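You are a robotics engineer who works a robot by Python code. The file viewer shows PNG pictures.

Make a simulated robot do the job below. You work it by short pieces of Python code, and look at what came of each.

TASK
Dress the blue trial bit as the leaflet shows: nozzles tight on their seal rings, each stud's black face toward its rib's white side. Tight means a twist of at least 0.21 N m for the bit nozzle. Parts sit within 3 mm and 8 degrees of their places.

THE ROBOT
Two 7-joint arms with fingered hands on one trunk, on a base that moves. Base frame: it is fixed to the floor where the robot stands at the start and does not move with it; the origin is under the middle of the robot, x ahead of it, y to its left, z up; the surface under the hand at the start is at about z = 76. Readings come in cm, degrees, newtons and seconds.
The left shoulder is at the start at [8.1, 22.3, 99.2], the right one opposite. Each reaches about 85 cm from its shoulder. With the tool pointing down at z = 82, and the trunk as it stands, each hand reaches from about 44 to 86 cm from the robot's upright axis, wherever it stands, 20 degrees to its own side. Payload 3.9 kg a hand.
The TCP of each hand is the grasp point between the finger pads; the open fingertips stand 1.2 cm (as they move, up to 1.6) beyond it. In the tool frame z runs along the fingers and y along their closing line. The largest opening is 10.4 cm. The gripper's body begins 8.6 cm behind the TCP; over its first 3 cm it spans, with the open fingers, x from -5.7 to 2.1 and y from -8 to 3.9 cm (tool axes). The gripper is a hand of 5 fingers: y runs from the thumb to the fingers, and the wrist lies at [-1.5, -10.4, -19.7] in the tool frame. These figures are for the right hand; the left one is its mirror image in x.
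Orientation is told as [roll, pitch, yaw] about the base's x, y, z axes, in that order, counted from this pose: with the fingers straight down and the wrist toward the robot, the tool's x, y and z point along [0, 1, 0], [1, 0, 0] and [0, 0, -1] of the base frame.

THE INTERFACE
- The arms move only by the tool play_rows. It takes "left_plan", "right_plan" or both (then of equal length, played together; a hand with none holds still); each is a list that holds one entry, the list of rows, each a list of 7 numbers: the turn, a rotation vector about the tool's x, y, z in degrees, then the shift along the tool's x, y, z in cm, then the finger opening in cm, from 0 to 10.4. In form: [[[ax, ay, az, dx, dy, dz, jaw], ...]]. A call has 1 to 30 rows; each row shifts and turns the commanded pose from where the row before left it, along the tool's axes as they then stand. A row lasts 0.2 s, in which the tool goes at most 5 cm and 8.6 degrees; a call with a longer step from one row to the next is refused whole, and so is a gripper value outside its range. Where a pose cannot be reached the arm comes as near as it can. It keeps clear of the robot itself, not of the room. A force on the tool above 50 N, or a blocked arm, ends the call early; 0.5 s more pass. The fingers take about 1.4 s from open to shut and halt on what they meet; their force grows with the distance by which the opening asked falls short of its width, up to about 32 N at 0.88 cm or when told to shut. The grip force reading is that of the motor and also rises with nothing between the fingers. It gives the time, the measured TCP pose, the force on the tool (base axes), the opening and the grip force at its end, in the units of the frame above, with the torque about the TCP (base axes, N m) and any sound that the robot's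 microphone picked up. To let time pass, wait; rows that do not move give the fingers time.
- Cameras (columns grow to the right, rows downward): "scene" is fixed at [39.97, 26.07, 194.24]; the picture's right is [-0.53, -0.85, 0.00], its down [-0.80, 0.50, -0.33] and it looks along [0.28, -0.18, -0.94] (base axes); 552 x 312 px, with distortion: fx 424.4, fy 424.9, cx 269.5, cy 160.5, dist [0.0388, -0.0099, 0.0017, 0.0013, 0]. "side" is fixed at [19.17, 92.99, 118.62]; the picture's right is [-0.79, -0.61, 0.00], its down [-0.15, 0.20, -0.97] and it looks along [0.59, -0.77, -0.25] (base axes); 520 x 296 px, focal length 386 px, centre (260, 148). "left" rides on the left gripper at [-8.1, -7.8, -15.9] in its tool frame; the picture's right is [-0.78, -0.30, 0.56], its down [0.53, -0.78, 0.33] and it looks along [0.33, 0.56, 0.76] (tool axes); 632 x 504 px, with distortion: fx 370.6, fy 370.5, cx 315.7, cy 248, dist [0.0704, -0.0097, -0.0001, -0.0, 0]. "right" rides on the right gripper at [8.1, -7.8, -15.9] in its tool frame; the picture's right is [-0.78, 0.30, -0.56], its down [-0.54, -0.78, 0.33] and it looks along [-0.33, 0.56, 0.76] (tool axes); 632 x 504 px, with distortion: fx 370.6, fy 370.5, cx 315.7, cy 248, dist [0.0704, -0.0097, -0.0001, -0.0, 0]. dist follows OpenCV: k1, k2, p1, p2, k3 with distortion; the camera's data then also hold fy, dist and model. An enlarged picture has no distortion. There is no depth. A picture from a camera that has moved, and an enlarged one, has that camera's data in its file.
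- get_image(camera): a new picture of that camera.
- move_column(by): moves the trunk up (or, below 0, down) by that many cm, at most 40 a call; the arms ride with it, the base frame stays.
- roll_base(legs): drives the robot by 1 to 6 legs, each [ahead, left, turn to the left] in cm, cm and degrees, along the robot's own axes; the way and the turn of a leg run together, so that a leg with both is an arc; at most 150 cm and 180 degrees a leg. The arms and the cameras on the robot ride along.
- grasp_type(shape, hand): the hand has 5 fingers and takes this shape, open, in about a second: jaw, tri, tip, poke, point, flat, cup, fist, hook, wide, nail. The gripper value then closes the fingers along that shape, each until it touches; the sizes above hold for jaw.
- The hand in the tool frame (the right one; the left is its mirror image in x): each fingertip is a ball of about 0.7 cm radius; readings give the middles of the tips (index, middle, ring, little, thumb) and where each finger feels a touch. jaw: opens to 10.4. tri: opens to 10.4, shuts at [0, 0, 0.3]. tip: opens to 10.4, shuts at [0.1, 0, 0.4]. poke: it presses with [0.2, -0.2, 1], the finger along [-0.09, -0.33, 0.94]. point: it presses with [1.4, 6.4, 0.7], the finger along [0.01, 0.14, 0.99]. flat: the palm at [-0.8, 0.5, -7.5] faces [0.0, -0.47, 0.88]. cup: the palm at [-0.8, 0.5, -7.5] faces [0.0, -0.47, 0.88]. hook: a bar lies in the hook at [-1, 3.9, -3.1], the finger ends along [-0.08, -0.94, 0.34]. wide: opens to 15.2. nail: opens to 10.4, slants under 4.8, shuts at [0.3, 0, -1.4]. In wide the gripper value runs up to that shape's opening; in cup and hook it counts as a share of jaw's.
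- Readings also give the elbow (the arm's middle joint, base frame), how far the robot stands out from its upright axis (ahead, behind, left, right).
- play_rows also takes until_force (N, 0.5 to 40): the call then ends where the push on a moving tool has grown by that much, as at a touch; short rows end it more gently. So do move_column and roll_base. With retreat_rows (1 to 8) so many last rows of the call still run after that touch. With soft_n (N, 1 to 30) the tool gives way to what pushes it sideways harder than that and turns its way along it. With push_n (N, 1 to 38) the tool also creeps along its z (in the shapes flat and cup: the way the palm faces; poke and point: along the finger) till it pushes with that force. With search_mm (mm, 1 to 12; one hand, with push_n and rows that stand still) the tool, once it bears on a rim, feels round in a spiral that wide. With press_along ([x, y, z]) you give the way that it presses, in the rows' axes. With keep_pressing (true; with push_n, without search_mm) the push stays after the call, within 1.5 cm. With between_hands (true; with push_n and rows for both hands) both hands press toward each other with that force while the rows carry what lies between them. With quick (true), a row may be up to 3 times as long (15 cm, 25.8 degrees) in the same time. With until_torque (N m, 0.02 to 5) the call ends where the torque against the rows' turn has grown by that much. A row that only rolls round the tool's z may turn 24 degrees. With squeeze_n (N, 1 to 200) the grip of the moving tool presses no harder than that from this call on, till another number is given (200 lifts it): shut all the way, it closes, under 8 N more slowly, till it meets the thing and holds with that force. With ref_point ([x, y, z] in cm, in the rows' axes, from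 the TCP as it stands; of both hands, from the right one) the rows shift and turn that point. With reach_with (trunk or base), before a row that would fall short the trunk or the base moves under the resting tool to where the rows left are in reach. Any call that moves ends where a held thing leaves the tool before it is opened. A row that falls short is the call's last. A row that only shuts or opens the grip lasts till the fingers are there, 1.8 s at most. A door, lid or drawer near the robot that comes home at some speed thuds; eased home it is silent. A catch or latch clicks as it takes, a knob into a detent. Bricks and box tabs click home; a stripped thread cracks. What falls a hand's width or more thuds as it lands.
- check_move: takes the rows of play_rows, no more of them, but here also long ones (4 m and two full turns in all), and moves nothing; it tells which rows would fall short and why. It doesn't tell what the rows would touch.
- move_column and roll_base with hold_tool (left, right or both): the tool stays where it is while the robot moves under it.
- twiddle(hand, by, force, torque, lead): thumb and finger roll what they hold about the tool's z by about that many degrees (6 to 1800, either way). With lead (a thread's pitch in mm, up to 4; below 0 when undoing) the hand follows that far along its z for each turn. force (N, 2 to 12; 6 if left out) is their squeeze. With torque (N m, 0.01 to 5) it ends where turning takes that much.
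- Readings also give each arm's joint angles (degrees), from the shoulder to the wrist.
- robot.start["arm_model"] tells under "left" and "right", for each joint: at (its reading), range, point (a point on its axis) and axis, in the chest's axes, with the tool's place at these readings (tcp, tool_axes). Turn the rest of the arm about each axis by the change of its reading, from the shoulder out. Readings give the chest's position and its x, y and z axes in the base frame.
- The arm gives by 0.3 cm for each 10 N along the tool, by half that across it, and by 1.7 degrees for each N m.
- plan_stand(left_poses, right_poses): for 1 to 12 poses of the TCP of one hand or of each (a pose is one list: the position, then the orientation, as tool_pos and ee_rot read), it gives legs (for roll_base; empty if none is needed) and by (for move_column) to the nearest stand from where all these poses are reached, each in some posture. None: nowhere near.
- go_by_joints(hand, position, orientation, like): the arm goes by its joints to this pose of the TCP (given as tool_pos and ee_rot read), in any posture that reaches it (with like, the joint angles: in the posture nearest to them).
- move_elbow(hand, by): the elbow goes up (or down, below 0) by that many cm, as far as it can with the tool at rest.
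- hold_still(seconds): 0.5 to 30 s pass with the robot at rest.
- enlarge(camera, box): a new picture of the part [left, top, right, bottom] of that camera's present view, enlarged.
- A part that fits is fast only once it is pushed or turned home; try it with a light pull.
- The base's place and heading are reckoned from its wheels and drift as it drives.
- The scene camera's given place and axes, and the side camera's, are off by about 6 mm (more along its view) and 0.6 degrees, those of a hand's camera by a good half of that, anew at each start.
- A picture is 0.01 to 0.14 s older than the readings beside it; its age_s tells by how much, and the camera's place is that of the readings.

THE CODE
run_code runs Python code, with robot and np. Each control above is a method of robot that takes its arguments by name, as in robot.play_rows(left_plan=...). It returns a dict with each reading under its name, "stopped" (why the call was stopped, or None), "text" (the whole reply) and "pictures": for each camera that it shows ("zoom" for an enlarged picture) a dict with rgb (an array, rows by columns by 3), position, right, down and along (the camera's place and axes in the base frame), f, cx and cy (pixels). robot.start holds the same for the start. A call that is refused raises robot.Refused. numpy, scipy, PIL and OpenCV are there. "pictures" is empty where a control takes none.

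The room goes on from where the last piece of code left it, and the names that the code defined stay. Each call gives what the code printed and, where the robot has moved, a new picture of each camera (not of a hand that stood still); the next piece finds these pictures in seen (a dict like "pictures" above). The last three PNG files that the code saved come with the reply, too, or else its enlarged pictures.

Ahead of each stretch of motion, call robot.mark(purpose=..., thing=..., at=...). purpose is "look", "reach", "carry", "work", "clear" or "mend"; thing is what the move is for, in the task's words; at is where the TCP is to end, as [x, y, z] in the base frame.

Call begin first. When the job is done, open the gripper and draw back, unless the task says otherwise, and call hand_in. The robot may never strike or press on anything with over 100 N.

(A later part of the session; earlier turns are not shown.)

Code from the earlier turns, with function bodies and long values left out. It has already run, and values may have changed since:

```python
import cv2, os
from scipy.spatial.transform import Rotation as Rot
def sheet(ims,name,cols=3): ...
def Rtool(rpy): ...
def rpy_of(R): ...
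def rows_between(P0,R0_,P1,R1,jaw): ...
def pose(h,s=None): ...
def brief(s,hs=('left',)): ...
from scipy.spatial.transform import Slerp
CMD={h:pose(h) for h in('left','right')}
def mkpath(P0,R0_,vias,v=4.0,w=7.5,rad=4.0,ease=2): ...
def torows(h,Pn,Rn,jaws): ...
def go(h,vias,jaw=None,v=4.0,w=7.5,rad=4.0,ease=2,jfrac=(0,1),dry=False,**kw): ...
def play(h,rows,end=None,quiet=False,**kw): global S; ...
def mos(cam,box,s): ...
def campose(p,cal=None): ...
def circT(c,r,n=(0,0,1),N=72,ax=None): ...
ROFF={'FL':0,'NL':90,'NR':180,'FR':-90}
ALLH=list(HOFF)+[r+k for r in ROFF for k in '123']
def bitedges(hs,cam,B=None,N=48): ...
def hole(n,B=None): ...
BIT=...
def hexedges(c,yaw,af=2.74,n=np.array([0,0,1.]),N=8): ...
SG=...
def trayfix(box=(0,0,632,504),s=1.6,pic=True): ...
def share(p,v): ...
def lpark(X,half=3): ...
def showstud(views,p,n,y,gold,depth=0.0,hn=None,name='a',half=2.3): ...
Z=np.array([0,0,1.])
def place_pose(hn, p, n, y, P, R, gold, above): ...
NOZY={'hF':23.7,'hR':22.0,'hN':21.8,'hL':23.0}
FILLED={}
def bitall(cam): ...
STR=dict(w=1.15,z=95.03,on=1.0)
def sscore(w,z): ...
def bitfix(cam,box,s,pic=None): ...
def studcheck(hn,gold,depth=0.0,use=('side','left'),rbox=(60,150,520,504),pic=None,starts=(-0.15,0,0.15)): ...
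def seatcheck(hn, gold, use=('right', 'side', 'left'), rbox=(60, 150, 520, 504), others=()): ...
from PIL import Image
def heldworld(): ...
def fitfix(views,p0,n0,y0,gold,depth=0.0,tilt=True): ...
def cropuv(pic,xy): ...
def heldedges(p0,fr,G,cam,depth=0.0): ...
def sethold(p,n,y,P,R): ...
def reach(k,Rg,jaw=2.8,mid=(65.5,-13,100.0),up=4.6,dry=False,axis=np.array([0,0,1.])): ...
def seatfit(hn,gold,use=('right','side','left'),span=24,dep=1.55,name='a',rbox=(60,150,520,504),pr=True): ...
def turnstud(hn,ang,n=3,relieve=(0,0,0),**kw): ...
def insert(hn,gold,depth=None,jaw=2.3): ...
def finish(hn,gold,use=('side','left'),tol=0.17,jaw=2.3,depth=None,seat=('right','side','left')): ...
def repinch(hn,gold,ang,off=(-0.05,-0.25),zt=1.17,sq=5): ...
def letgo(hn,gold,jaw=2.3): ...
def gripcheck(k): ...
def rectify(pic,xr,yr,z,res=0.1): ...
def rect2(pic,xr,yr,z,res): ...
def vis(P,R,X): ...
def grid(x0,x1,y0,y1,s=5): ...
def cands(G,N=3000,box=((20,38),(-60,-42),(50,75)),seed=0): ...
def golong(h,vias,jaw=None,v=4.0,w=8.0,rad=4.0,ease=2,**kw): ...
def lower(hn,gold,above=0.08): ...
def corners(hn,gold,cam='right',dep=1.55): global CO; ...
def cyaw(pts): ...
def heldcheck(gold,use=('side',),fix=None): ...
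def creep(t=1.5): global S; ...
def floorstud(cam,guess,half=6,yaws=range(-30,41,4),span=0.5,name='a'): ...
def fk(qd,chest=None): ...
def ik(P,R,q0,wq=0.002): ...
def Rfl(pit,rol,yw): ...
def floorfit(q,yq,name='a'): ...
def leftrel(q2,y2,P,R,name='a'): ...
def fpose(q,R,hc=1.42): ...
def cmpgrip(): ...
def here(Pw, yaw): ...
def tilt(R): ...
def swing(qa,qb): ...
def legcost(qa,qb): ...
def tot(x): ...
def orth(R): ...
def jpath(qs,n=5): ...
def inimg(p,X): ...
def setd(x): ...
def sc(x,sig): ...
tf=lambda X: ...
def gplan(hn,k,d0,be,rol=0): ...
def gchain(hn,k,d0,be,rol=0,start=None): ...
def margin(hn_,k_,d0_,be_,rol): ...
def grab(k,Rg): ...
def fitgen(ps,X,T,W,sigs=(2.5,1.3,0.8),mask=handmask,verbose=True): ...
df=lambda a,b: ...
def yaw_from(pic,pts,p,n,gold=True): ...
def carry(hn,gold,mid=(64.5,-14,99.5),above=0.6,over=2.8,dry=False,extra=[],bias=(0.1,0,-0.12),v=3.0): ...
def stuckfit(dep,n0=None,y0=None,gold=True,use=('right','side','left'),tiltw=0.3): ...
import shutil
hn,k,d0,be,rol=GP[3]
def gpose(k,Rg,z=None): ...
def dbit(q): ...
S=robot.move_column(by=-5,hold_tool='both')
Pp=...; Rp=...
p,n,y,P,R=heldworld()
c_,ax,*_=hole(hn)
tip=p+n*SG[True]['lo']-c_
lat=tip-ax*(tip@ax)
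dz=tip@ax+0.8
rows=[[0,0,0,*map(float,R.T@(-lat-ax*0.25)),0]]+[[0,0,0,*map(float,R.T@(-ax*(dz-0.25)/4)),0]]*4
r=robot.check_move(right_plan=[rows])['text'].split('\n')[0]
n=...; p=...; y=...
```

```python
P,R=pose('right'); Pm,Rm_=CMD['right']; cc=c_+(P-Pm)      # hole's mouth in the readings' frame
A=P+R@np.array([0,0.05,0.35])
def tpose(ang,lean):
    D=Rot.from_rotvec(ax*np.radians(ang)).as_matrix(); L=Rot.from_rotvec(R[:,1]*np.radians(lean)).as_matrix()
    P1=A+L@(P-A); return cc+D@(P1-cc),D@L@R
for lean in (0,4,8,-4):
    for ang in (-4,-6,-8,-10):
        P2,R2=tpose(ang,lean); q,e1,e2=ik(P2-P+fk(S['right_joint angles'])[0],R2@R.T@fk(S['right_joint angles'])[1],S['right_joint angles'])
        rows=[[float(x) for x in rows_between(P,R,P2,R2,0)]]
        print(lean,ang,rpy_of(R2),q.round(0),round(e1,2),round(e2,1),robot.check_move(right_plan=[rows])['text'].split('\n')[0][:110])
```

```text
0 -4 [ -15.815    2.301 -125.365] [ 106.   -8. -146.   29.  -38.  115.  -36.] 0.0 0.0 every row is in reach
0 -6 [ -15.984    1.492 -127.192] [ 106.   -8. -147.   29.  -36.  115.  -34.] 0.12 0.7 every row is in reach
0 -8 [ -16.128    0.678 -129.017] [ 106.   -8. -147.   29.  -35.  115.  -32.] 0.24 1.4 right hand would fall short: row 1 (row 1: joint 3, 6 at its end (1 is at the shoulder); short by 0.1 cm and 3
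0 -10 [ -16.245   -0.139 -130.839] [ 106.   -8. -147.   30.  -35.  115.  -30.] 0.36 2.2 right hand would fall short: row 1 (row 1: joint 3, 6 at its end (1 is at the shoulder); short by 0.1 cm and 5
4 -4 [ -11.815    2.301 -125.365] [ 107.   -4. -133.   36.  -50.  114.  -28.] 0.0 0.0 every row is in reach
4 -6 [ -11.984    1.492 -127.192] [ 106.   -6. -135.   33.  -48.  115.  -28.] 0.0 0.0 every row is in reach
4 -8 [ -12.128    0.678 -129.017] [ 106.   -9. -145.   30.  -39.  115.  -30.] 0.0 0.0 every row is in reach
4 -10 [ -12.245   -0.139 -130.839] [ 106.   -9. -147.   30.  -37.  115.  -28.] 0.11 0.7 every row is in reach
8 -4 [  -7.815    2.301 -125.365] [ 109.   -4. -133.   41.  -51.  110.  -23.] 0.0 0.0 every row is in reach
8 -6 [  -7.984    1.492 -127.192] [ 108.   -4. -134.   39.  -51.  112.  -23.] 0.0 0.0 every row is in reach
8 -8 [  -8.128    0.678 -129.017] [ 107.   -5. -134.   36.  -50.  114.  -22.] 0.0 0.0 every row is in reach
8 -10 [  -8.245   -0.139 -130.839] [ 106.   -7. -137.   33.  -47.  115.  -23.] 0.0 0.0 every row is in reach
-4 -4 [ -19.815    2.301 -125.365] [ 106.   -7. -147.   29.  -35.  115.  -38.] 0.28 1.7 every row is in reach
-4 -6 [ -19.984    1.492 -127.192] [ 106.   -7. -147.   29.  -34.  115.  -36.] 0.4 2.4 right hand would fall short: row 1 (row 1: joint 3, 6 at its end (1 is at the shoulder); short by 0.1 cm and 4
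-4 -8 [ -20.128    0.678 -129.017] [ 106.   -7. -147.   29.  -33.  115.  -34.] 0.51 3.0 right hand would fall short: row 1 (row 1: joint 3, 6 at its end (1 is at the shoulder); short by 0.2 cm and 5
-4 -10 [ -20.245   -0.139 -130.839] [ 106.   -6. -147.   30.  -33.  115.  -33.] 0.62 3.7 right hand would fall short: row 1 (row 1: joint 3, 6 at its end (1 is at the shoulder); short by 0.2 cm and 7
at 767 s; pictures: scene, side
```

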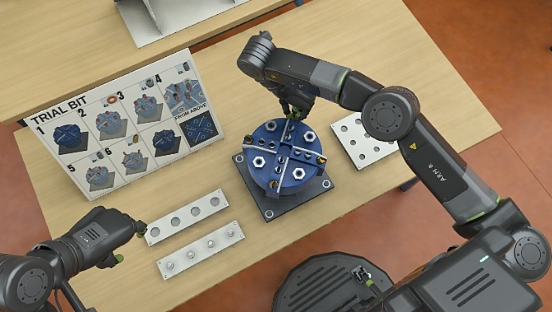

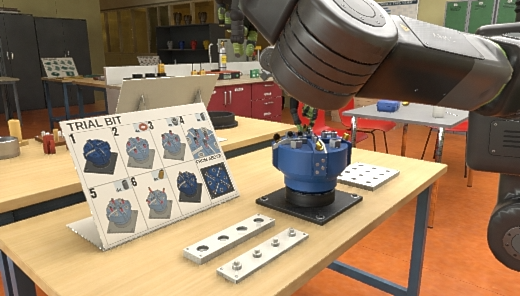

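```python
P,R=pose('right')
seq=[tpose(-8.3*t,5.5*min(1,t*1.3)) for t in (1/3,2/3,1)]
rows,end=torows('right',[s[0] for s in seq],[s[1] for s in seq],[0]*3)
print(np.round(rows,2))
rows=[]; a,b=P,R
for s in seq: rows.append([float(x) for x in rows_between(a,b,s[0],s[1],0)]); a,b=s
print(np.round(rows,2)); r=robot.check_move(right_plan=[rows])['text'].split('\n')[0]; print(r)
if 'every row' in r:
    robot.mark(purpose='work',thing='gold stud',at=[float(x) for x in seq[-1][0]])
    play('right',rows+[[0]*7]*2,seq[-1],until_force=5); print(S['right_joint angles'],S.get('right_touch'))
    p,n,y,ye=stuckfit(0.8,ax,y-7,tiltw=2)
```

```text
[[-0.28  2.07  2.77 -0.11  0.04 -0.3   0.  ]
 [-0.55  2.23  2.71 -0.01  0.01  0.    0.  ]
 [-0.63  0.58  2.69  0.    0.01  0.    0.  ]]
[[-0.44  2.23  2.73 -0.01  0.01  0.    0.  ]
 [-0.55  2.23  2.71 -0.01  0.01  0.    0.  ]
 [-0.63  0.58  2.69  0.    0.01  0.    0.  ]]
every row is in reach
t=768.4 stopped=stopped in row 5 (right hand): the force on the tool changed by as much as was asked; the commanded pose now lies on the row's line, as far along as the tool got
 right P=[75.57, -5.06, 95.47] rpy=[-10.7, 0.8, -129.7] F=[-1.4, 1.4, 0.2] T=[0.01, 0.01, -0.03] open=1.33 grip=7.6 {"right joints allow a turn about the tool's z of": [0.0, -170.0], 'stopped in row 5 (right hand)': "the force on the tool changed by as much as was asked; the commanded pose now lies on the row's line, as far along as the tool got"}
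  err [ 0.006 -0.01  -0.075] [ 0.222 -0.114 -0.409]
[105.5, -5.0, -132.5, 33.3, -50.1, 115.9, -24.1] [[0.16, 1.04, 0.37], None, None, None, [0.0, -0.85, 0.34]]
Traceback (most recent call last):
  File "code250", line 5, in stuckfit
    v=bitfix('right',(60,150,520,504),2); CMD['right']=toolfrom(v); views.append((share(look('right',X0,2.4),v),1))
  File "code100", line 24, in bitfix
    v=mos(cam,box,s); X,T,W,B=bitall(campose(v)[1]); v['pivot']=np.array(v['S'][cam+'_tool_pos'],float)
                              ~~~~~~^^^^^^^^^^^^^^^
  File "code100", line 4, in bitall
    X,T,W=bitedges([h for h in ALLH if h[0]!='h' and h not in FILLED],cam); B=[np.ones(len(W))]; E=[(X,T,W)]
          ~~~~~~~~^^^^^^^^^^^^^^^^^^^^^^^^^^^^^^^^^^^^^^^^^^^^^^^^^^^^^^^^
  File "code29", line 51, in bitedges
    return np.concatenate(Xs),np.concatenate(Ts),np.concatenate(Ws)
           ~~~~~~~~~~~~~~^^^^
ValueError: need at least one array to concatenate
at 768 s; pictures: scene, right, side, 3230_zoom.png, 3231_zoom.png, 3232_zoom.png
```

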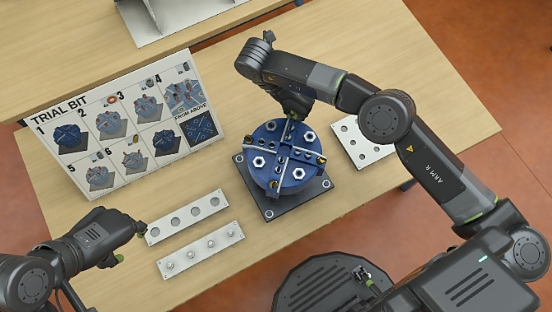

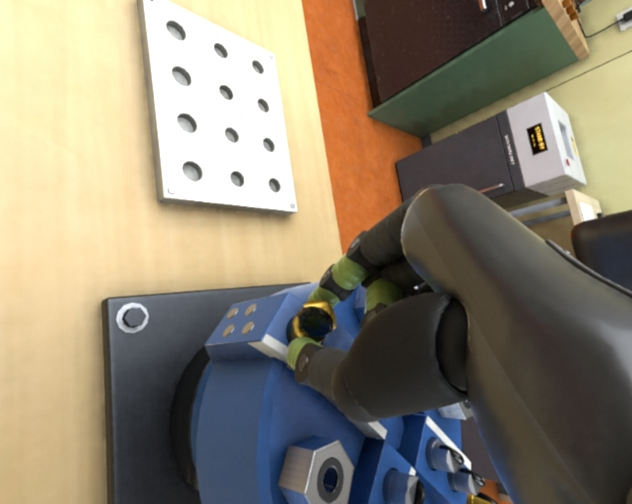

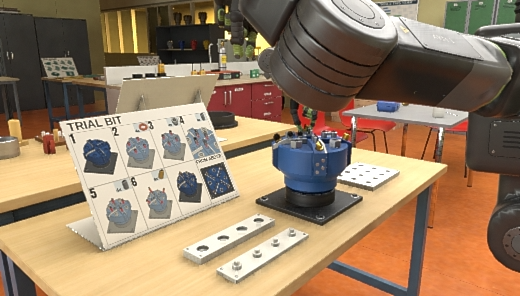

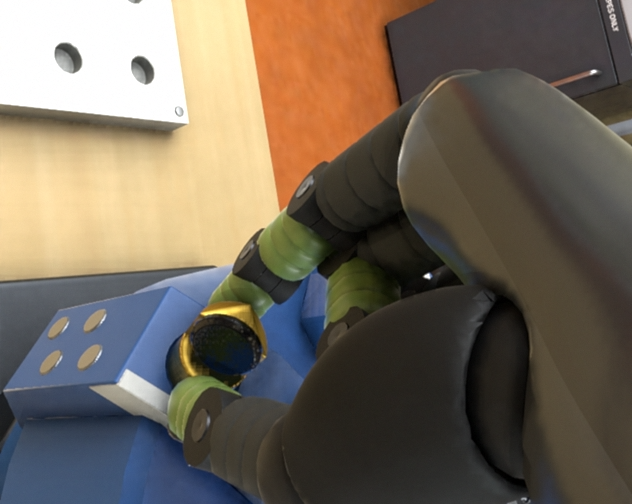

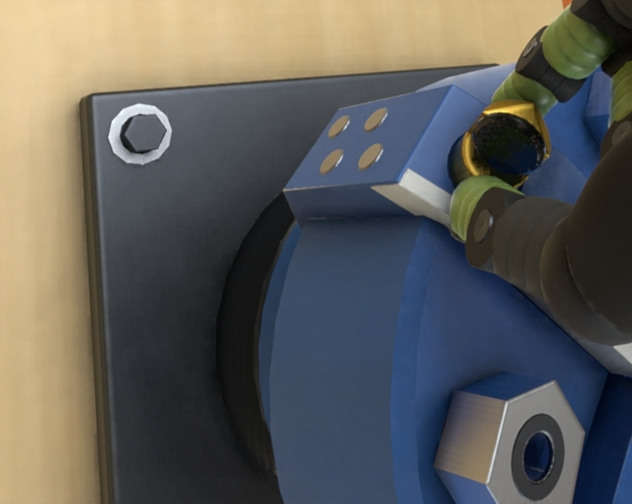

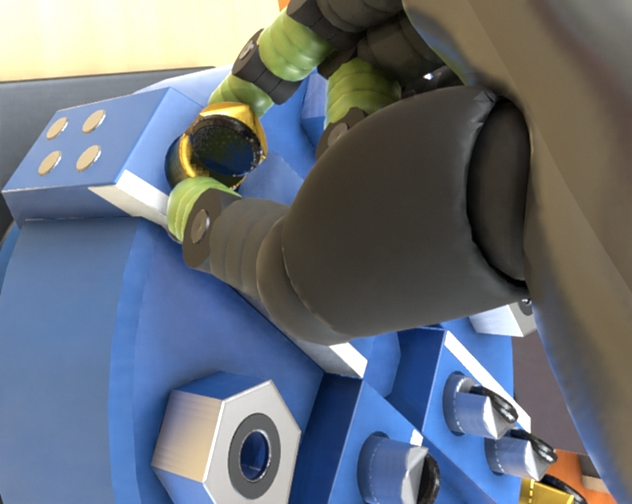

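```python
def bitall(cam):
    hs=[h for h in ALLH if h[0]!='h' and h not in FILLED]; E=[]; B=[]
    if hs:
        X,T,W=bitedges(hs,cam); B=[np.ones(len(W))]; E=[(X,T,W)]
    for hn_,yy in NOZY.items():
        c=np.r_[hole(hn_)[0][:2],95.46]
        X,T,_=circT(c,0.865,N=48); E.append((X,T,np.ones(48))); B.append(np.zeros(48))
        X,T,_=hexedges(c-[0,0,0.03],yy,2.76,N=8); E.append((X,T,np.ones(48)*0.6)); B.append(np.zeros(48))
    for r in ROFF:
        a=np.radians(BIT['ang']+ROFF[r]); u=np.array([np.cos(a),np.sin(a),0]); w=np.cross(Z,u)
        X=np.r_[BIT['c'],STR['z']]+w*STR['w']+np.outer(np.linspace(2.0,7.0,30),u); E.append((X,np.tile(u,(30,1)),np.ones(30)*STR['on'])); B.append(np.zeros(30))
    return [np.concatenate(e) for e in zip(*E)]+[np.concatenate(B)]
p,n,y,ye=stuckfit(0.85,ax,43,tiltw=2)
```

```text
view corr rot [-0.018  0.038  0.117] shift [ 0.171 -0.132 -0.029] n [171] scores [-558, -559, -561]
view corr rot [-0.078  0.019  0.019] shift [ 0.028  0.108 -0.021] n [452] scores [-1679, -1687, -1686]
   [75.045 -4.834 94.138] [ 0.325 -0.298  0.898] 39.2 -1597.2
   [75.026 -4.794 94.157] [ 0.336 -0.317  0.887] 39.5 -1598.1
FR3 depth 0.89 lateral [-0.105 -0.054  0.013] tilt [0.952 3.524 0.901] yaw err -2.8
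at 768 s; pictures: a.png
```

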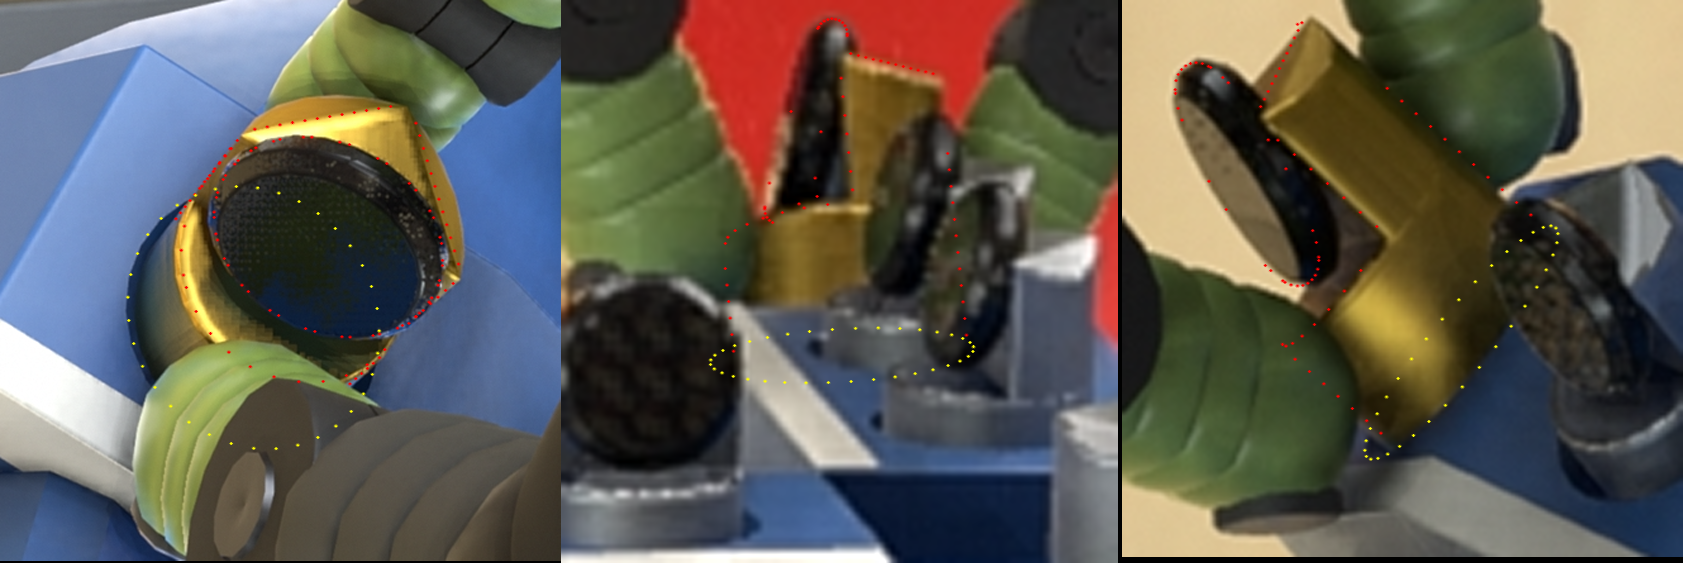

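```python
P,R=pose('right'); Pm,_=CMD['right']; cc=c_+(P-Pm)
D=Rot.from_rotvec(ax*np.radians(2.3)).as_matrix(); F=np.array([-1.4,1.4,0.2+1.0]); Fl=F-ax*(F@ax)
P2=cc+D@(P-cc)+Fl*0.04; o=S['right_opening']
row=[float(x) for x in rows_between(P,R,P2,D@R,0)]; print(np.round(row,2))
robot.mark(purpose='clear',thing='gold stud',at=[float(x) for x in P+ax*5])
play('right',[row,[0]*7]+[[0,0,0,0,0,0,float(j)] for j in (1.85,2.2,2.7)])
seatfit(hn,True,use=('right','side','left'),name='b')
p,n,y,ye=stuckfit(1.55,ax,42,tiltw=2)
shutil.copy('a.png','c.png')
corners(hn,True)
```

```text
[ 0.53  0.11 -2.23 -0.09 -0.01 -0.02  0.  ]
t=771.2 stopped=None
 right P=[75.51, -4.9, 95.33] rpy=[-10.4, 1.4, -127.5] F=[0.3, 0.1, 0.5] T=[-0.02, 0.03, 0.02] open=2.56 grip=0.0 {"right joints allow a turn about the tool's z of": [0.0, -170.0]}
view corr rot [-0.045 -0.012  0.131] shift [ 0.217 -0.025 -0.081] n [170] scores [-543, -548, -549]
view corr rot [-0.061 -0.032  0.014] shift [0.034 0.124 0.064] n [449] scores [-1688, -1706, -1691]
FR3 yaw err 1.0 per view [(np.float64(1.0), 492, 102), (np.float64(-5.0), 480, 23), (np.float64(1.0), 528, 78)] shifts [0.06, 0.08, 0.06]
view corr rot [0.008 0.04  0.108] shift [ 0.2   -0.019 -0.098] n [171] scores [-545, -542, -539]
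view corr rot [-0.119 -0.074  0.034] shift [0.002 0.149 0.023] n [452] scores [-1684, -1685, -1694]
   [74.884 -4.549 93.614] [ 0.315 -0.289  0.904] 42.9 -1592.1
   [74.932 -4.603 93.581] [ 0.292 -0.265  0.919] 42.8 -1560.1
FR3 depth 1.5 lateral [-0.061 -0.02   0.012] tilt [-0.837  2.136  0.975] yaw err 0.5
view corr rot [-0.033 -0.076  0.082] shift [ 0.246 -0.048 -0.043] n [171] scores [-546, -547, -549]
at 771 s; pictures: scene, right, side, b.png, c.png, a.png
```

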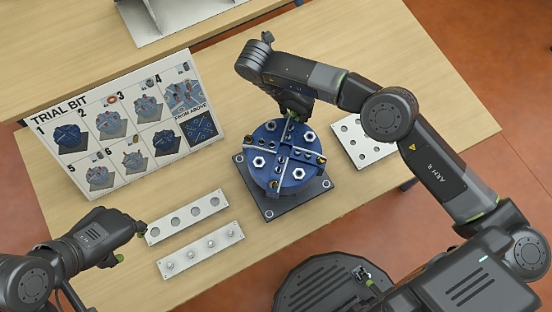

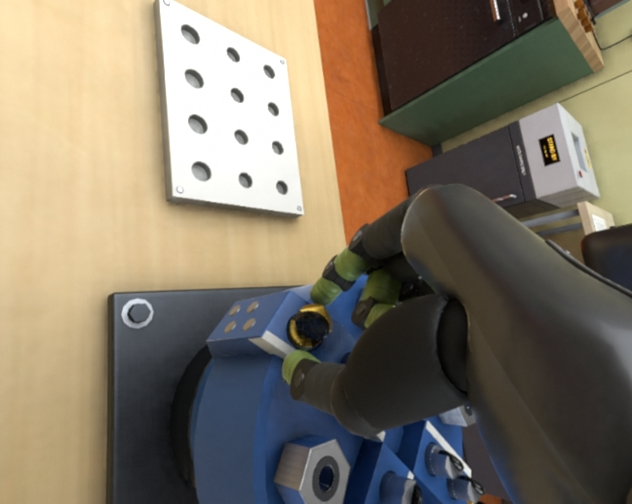

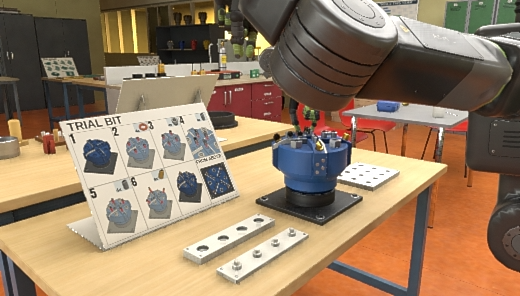

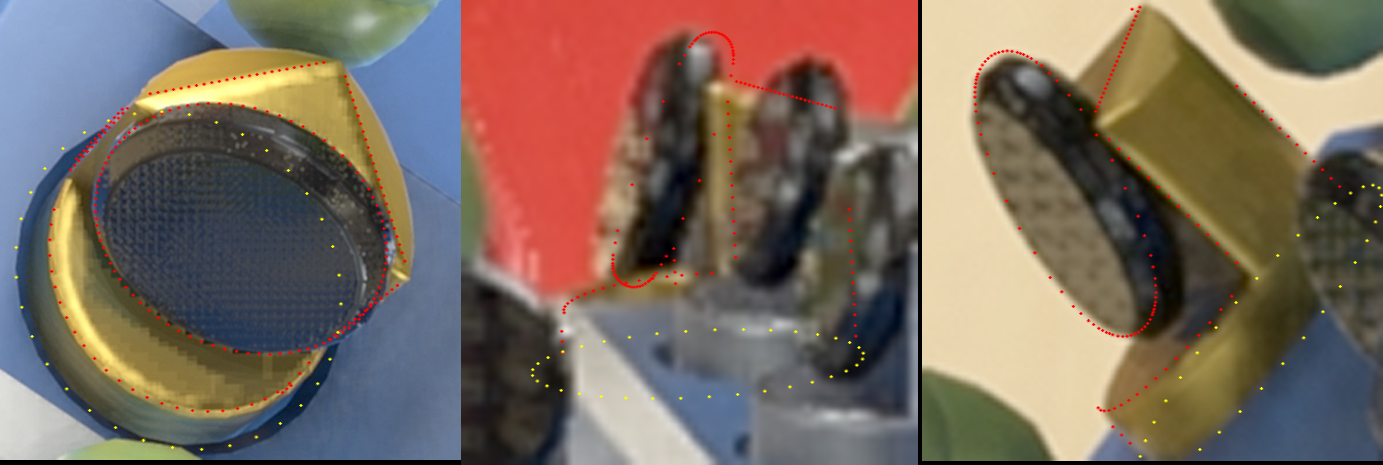

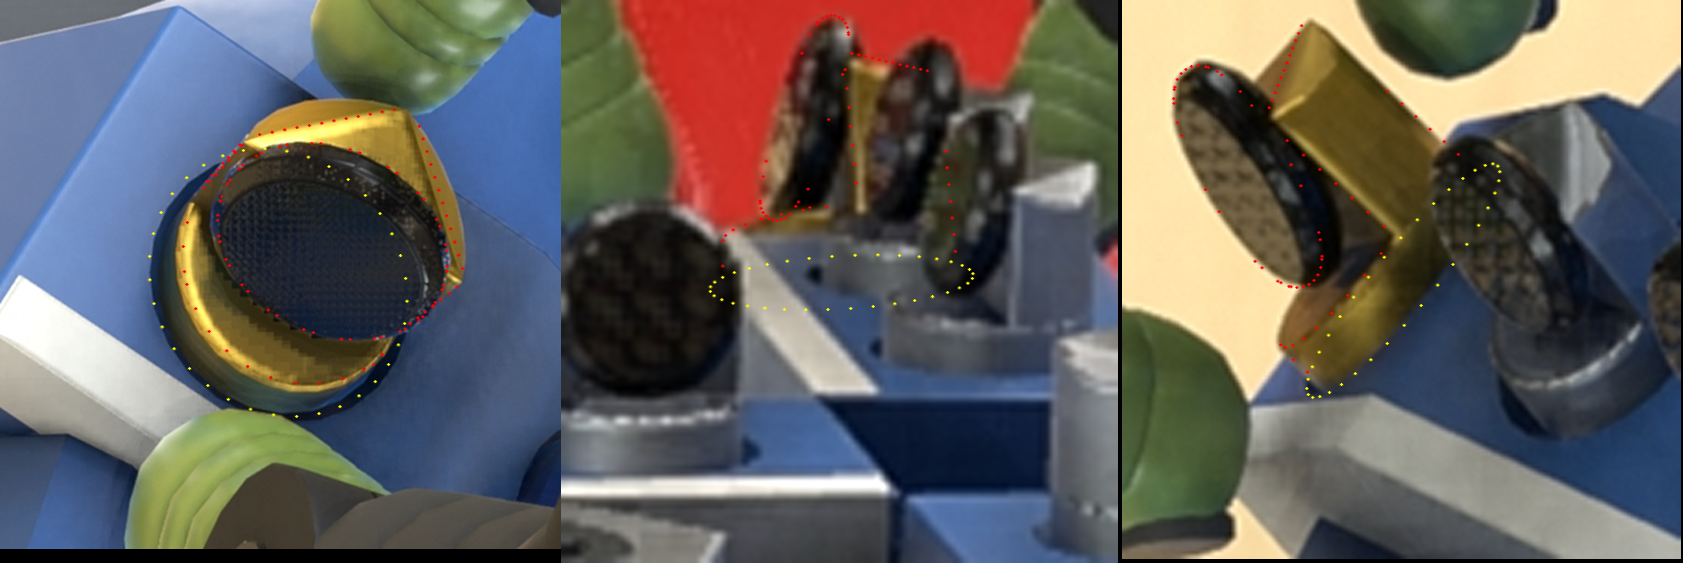

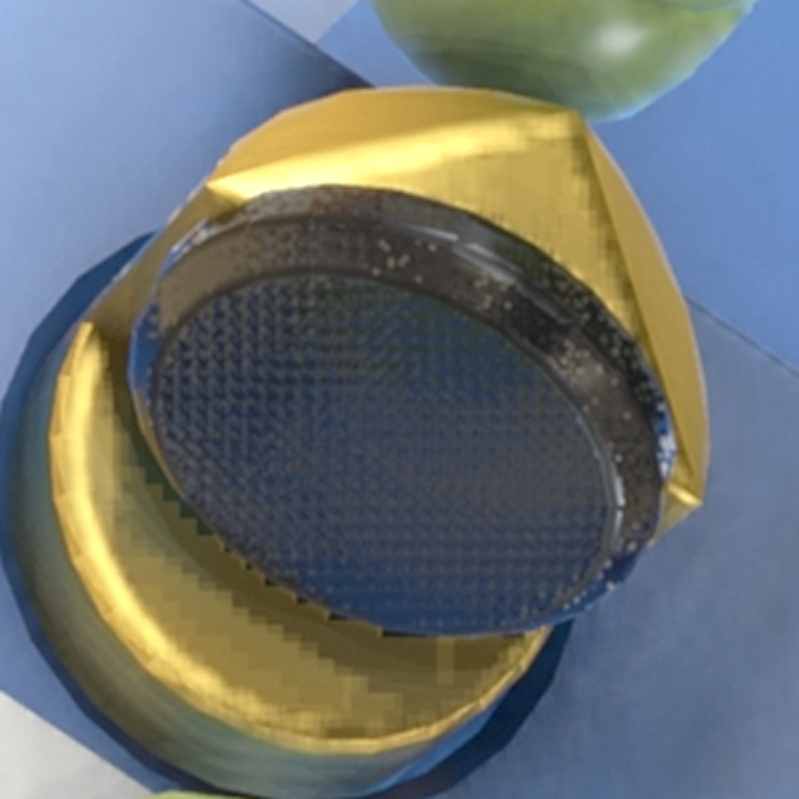

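```python
cyaw([(207,185),(703,502),(578,112)])
P,R=pose('right'); CMD['right']=(P,R)
for dy,tgt in ((15,(77,-11,109)),(25,(77,-11,109)),(25,(75,-12,109)),(35,(76,-11,109))):
    R2=Rot.from_rotvec(ax*np.radians(dy)).as_matrix()@R; R1=Slerp([0,1],Rot.from_matrix([R,R2]))(0.25).as_matrix()
    cam=np.array(tgt)+R2@np.array([8.1,-7.8,-15.9]); d=R2.T@(np.r_[BIT['c'],95.5]-cam)
    uv=[370.6*(d@np.array(a))/(d@np.array([-0.33,0.56,0.76]))+c for a,c in (([-0.78,0.30,-0.56],316),([-0.54,-0.78,0.33],248))]
    print(dy,tgt,rpy_of(R2),np.round(uv),end=' '); go('right',[(P+ax*4.5,R1),(tgt,R2)],jaw=6,v=3,rad=2.0,ease=3,jfrac=(0.45,1),dry=True)
```

```text
chord err 1.7 len 1.89 mid [ 0.054  0.016 -0.011] apex err 0.8 0.97
15 (77, -11, 109) [  -8.538    7.297 -113.685] [275. 486.] 9 rows; every row is in reach
25 (77, -11, 109) [  -6.506   10.902 -104.253] [259. 494.] 9 rows; every row is in reach
25 (75, -12, 109) [  -6.506   10.902 -104.253] [233. 508.] 9 rows; every row is in reach
35 (76, -11, 109) [ -3.865  14.125 -94.569] [229. 497.] 9 rows; every row is in reach
at 771 s; pictures: scene, side
```

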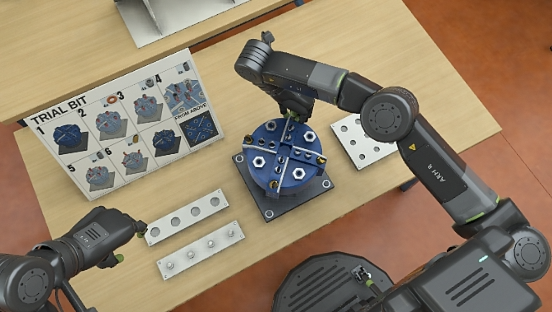

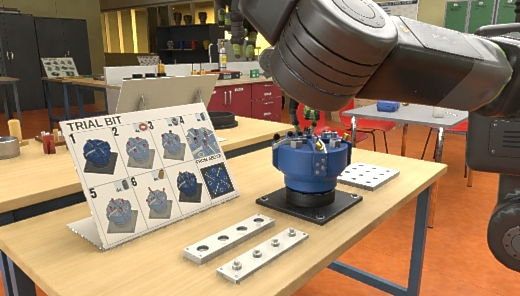

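```python
P,R=pose('right'); CMD['right']=(P,R)
tgt=np.array([68.,-24.,108.]); R2=Rtool([0,0,-90]); R1=Slerp([0,1],Rot.from_matrix([R,R2]))(0.08).as_matrix()
vias=[(P+ax*5,R1),(tgt,R2)]
Pn,Rn=mkpath(P,R,vias,3.5,7.5,1.5,3); rows,end=torows('right',Pn,Rn,np.full(len(Pn),3.0))
r=robot.check_move(right_plan=[rows])['text'].split('\n')[0]; print(len(rows),r); print(np.round([[(a-c_)@ax,np.linalg.norm(a-c_-ax*((a-c_)@ax))] for a in Pn],1).T)
if 'every row' in r:
    robot.mark(purpose='clear',thing='trial bit',at=[float(x) for x in tgt])
    go('right',vias,jaw=7,v=3.5,rad=1.5,ease=3,jfrac=(0.45,1),squeeze_n=200)
```

```text
11 every row is in reach
[[ 2.   3.6  6.   7.7  9.3 10.9 12.5 14.1 15.3 16.1 16.5]
 [ 0.2  0.2  0.2  2.6  5.5  8.3 11.2 14.1 16.2 17.7 18.4]]
t=773.9 stopped=None
 right P=[68.13, -24.1, 107.6] rpy=[0.0, 0.3, -90.0] F=[0.3, 0.2, 0.2] T=[-0.01, -0.03, 0.0] open=6.9 grip=0.1 {"right joints allow a turn about the tool's z of": [230.0, -120.0]}
  err [ 0.13 -0.1  -0.4 ] [ 0.3  0.  -0. ]
at 774 s; pictures: scene, right, side
```

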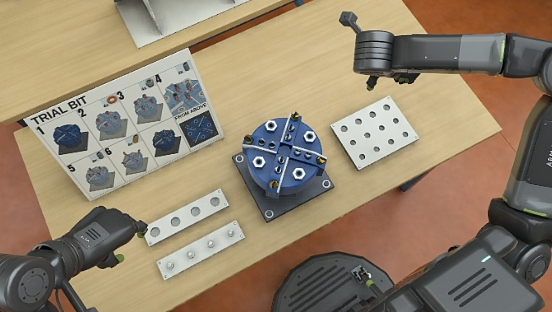

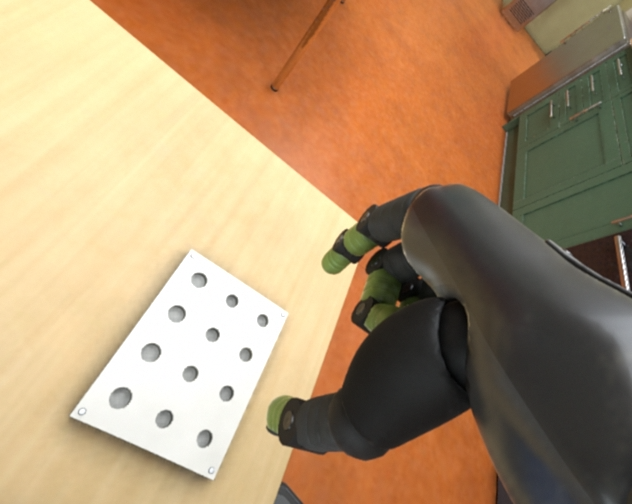

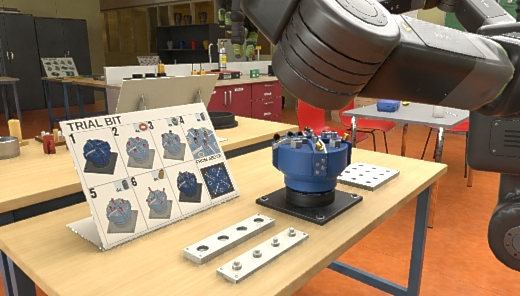

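```python
allims=[]
names=[r+i for i in '123' for r in ('FL','NL','NR','FR')]
for h in names:
    e,ims=seatfit(h,h[2]=='3',use=('left','side','scene'),span=16,name=None)
    allims.append(ims[0].resize((300,300)) if hasattr(ims[0],'resize') and not isinstance(ims[0],np.ndarray) else cv2.resize(ims[0],(300,300)))
sheet(allims,'a',4)
vl=mos('left',[305,45,445,175],7); Image.fromarray(vl['rgb']).save('b.png')
vs=mos('scene',[228,100,342,228],7); Image.fromarray(vs['rgb']).save('c.png')
```

```text
view corr rot [-0.063 -0.05   0.007] shift [-0.047  0.114 -0.112] n [498] scores [-1894, -1895, -1895]
FL1 yaw err 0.0 per view [(np.float64(-5.0), 609, 9), (np.float64(0.0), 505, 19), (np.float64(5.0), 631, 28)] shifts [0.04, 0.02, 0.03]
view corr rot [-0.04  -0.025  0.002] shift [-0.04   0.12  -0.083] n [498] scores [-1913, -1908, -1909]
NL1 yaw err 1.0 per view [(np.float64(1.0), 483, 20), (np.float64(0.0), 507, 74), (np.float64(-1.0), 680, 85)] shifts [0.08, 0.03, 0.03]
view corr rot [-0.047 -0.039  0.015] shift [-0.046  0.107 -0.101] n [498] scores [-1906, -1911, -1911]
NR1 yaw err 4.0 per view [(np.float64(-10.0), 586, 20), (np.float64(0.0), 477, 46), (np.float64(-3.0), 562, 19)] shifts [0.1, 0.08, 0.05]
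view corr rot [-0.095 -0.003  0.021] shift [-0.051  0.153 -0.102] n [498] scores [-1931, -1929, -1930]
FR1 yaw err 1.0 per view [(np.float64(4.0), 554, 44), (np.float64(1.0), 449, 67), (np.float64(-1.0), 668, 85)] shifts [0.06, 0.03, 0.03]
view corr rot [-0.028 -0.03   0.008] shift [-0.047  0.117 -0.07 ] n [498] scores [-1922, -1919, -1923]
FL2 yaw err -2.0 per view [(np.float64(11.0), 549, 3), (np.float64(-2.0), 492, 14), (np.float64(2.0), 612, 26)] shifts [0.02, 0.01, 0.03]
view corr rot [-0.032 -0.008  0.014] shift [-0.065  0.169 -0.023] n [498] scores [-1928, -1921, -1921]
NL2 yaw err 3.0 per view [(np.float64(3.0), 588, 38), (np.float64(3.0), 508, 67), (np.float64(2.0), 688, 78)] shifts [0.07, 0.04, 0.03]
view corr rot [-0.074 -0.041  0.011] shift [-0.051  0.129 -0.109] n [498] scores [-1929, -1926, -1925]
NR2 yaw err -1.0 per view [(np.float64(-15.0), 620, 19), (np.float64(1.0), 546, 59), (np.float64(-9.0), 576, 32)] shifts [0.09, 0.07, 0.01]
view corr rot [-0.047 -0.037  0.015] shift [-0.047  0.105 -0.103] n [498] scores [-1893, -1899, -1899]
FR2 yaw err 0.0 per view [(np.float64(1.0), 528, 18), (np.float64(0.0), 459, 71), (np.float64(-1.0), 649, 74)] shifts [0.02, 0.03, 0.04]
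view corr rot [ 0.013 -0.033  0.032] shift [-0.07   0.107 -0.036] n [498] scores [-1916, -1914, -1915]
FL3 yaw err 4.0 per view [(np.float64(4.0), 562, 10), (np.float64(3.0), 529, 24), (np.float64(5.0), 505, 42)] shifts [0.07, 0.03, 0.01]
view corr rot [-0.068 -0.018 -0.009] shift [-0.043  0.16  -0.074] n [498] scores [-1928, -1922, -1922]
NL3 yaw err 2.0 per view [(np.float64(1.0), 668, 52), (np.float64(4.0), 558, 93), (np.float64(2.0), 546, 62)] shifts [0.03, 0.02, 0.03]
view corr rot [ 0.001  0.002 -0.002] shift [-0.021  0.092 -0.062] n [498] scores [-1912, -1918, -1918]
NR3 yaw err 5.0 per view [(np.float64(5.0), 632, 4), (np.float64(6.0), 620, 59), (np.float64(1.0), 631, 81)] shifts [0.05, 0.04, 0.01]
view corr rot [-0.002 -0.052  0.002] shift [-0.058  0.118 -0.048] n [498] scores [-1916, -1913, -1913]
FR3 yaw err 1.0 per view [(np.float64(-5.0), 531, 30), (np.float64(5.0), 530, 72), (np.float64(1.0), 597, 75)] shifts [0.07, 0.05, 0.06]
at 774 s; pictures: a.png, b.png, c.png
```

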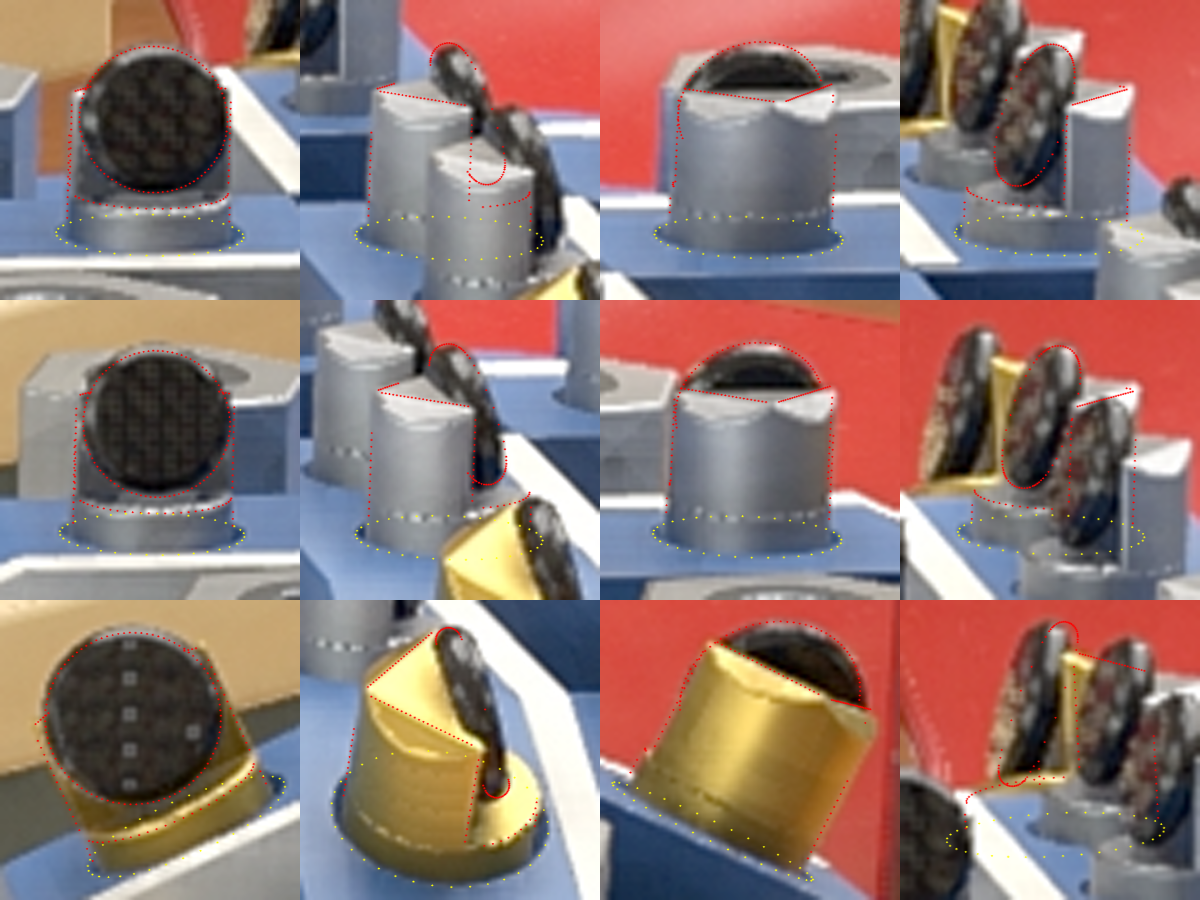

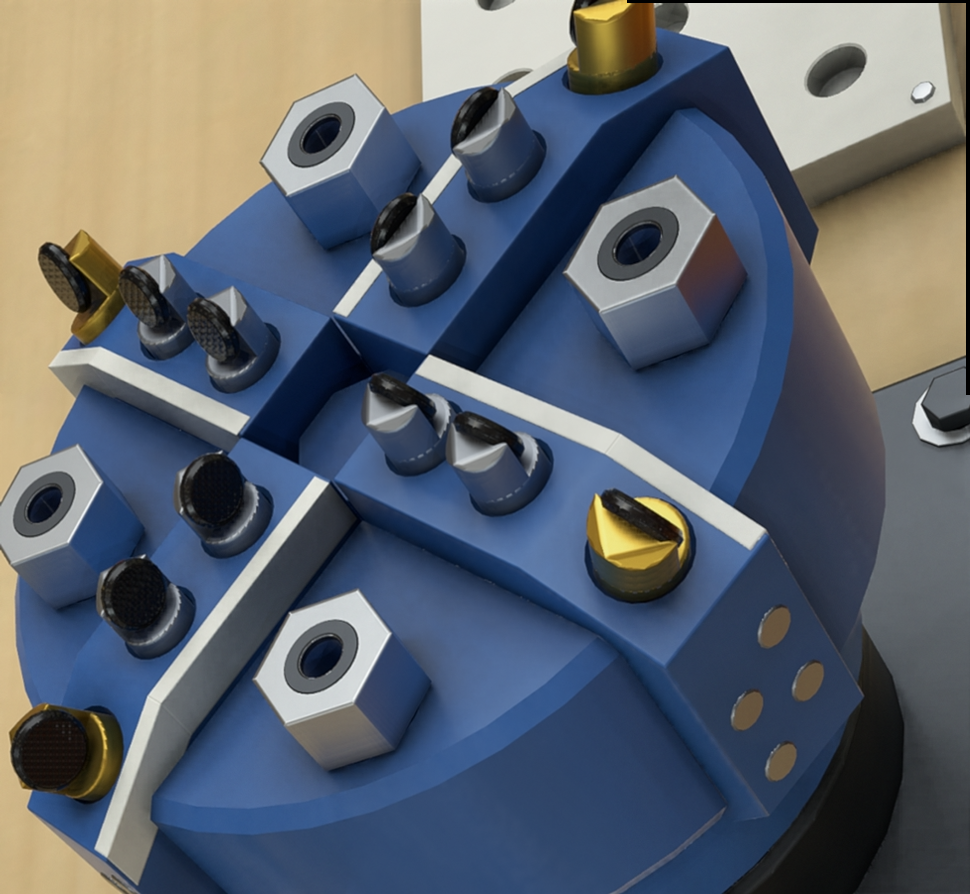

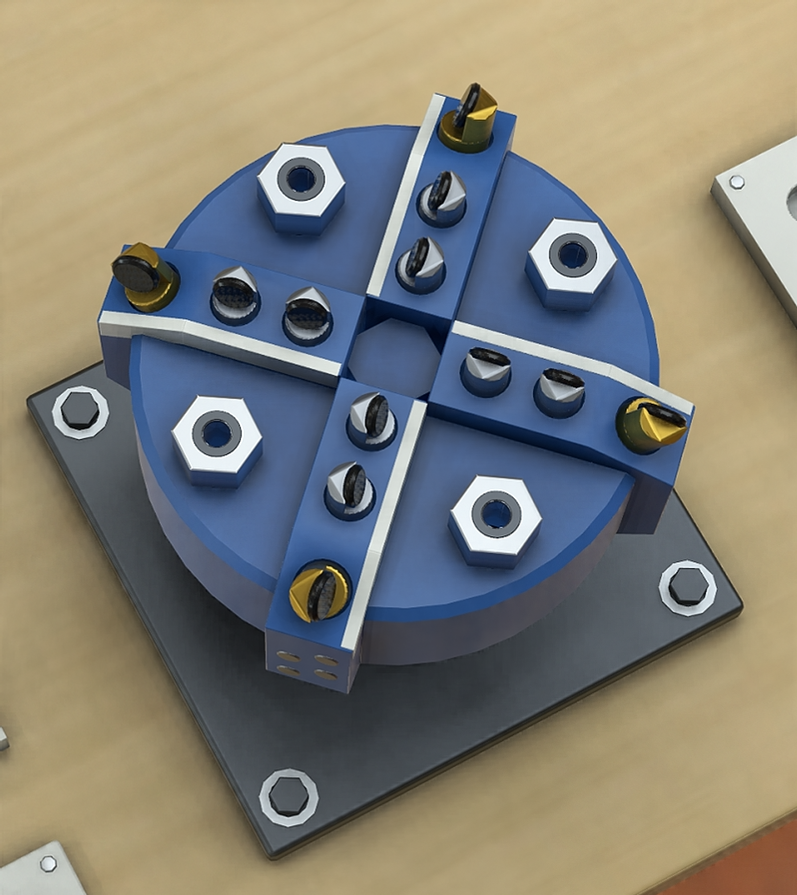

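```python
COS={}; ims=[]
for h,cam in (('NR3','left'),('NR3','scene'),('FL3','scene'),('NL3','left')):
    corners(h,True,cam); COS[h,cam]=CO; ims.append(np.array(Image.open('a.png').convert('RGB').resize((800,800))))
Image.fromarray(np.vstack([np.hstack(ims[:2]),np.hstack(ims[2:])])).save('a.png')
print([ (k,c[0]['f']/np.linalg.norm(campose(c[0])[1]-c[3])) for k,c in COS.items()])
```

```text
view corr rot [-0.084 -0.018 -0.012] shift [-0.032  0.144 -0.104] n [498] scores [-1901, -1896, -1896]
view corr rot [-0.056 -0.041  0.01 ] shift [-0.049  0.117 -0.105] n [498] scores [-1926, -1930, -1931]
[(('NR3', 'left'), np.float64(35.31387045709679)), (('NR3', 'scene'), np.float64(23.845188028126373)), (('FL3', 'scene'), np.float64(23.522027020163968)), (('NL3', 'left'), np.float64(40.5471374291814))]
at 774 s; pictures: a.png
```

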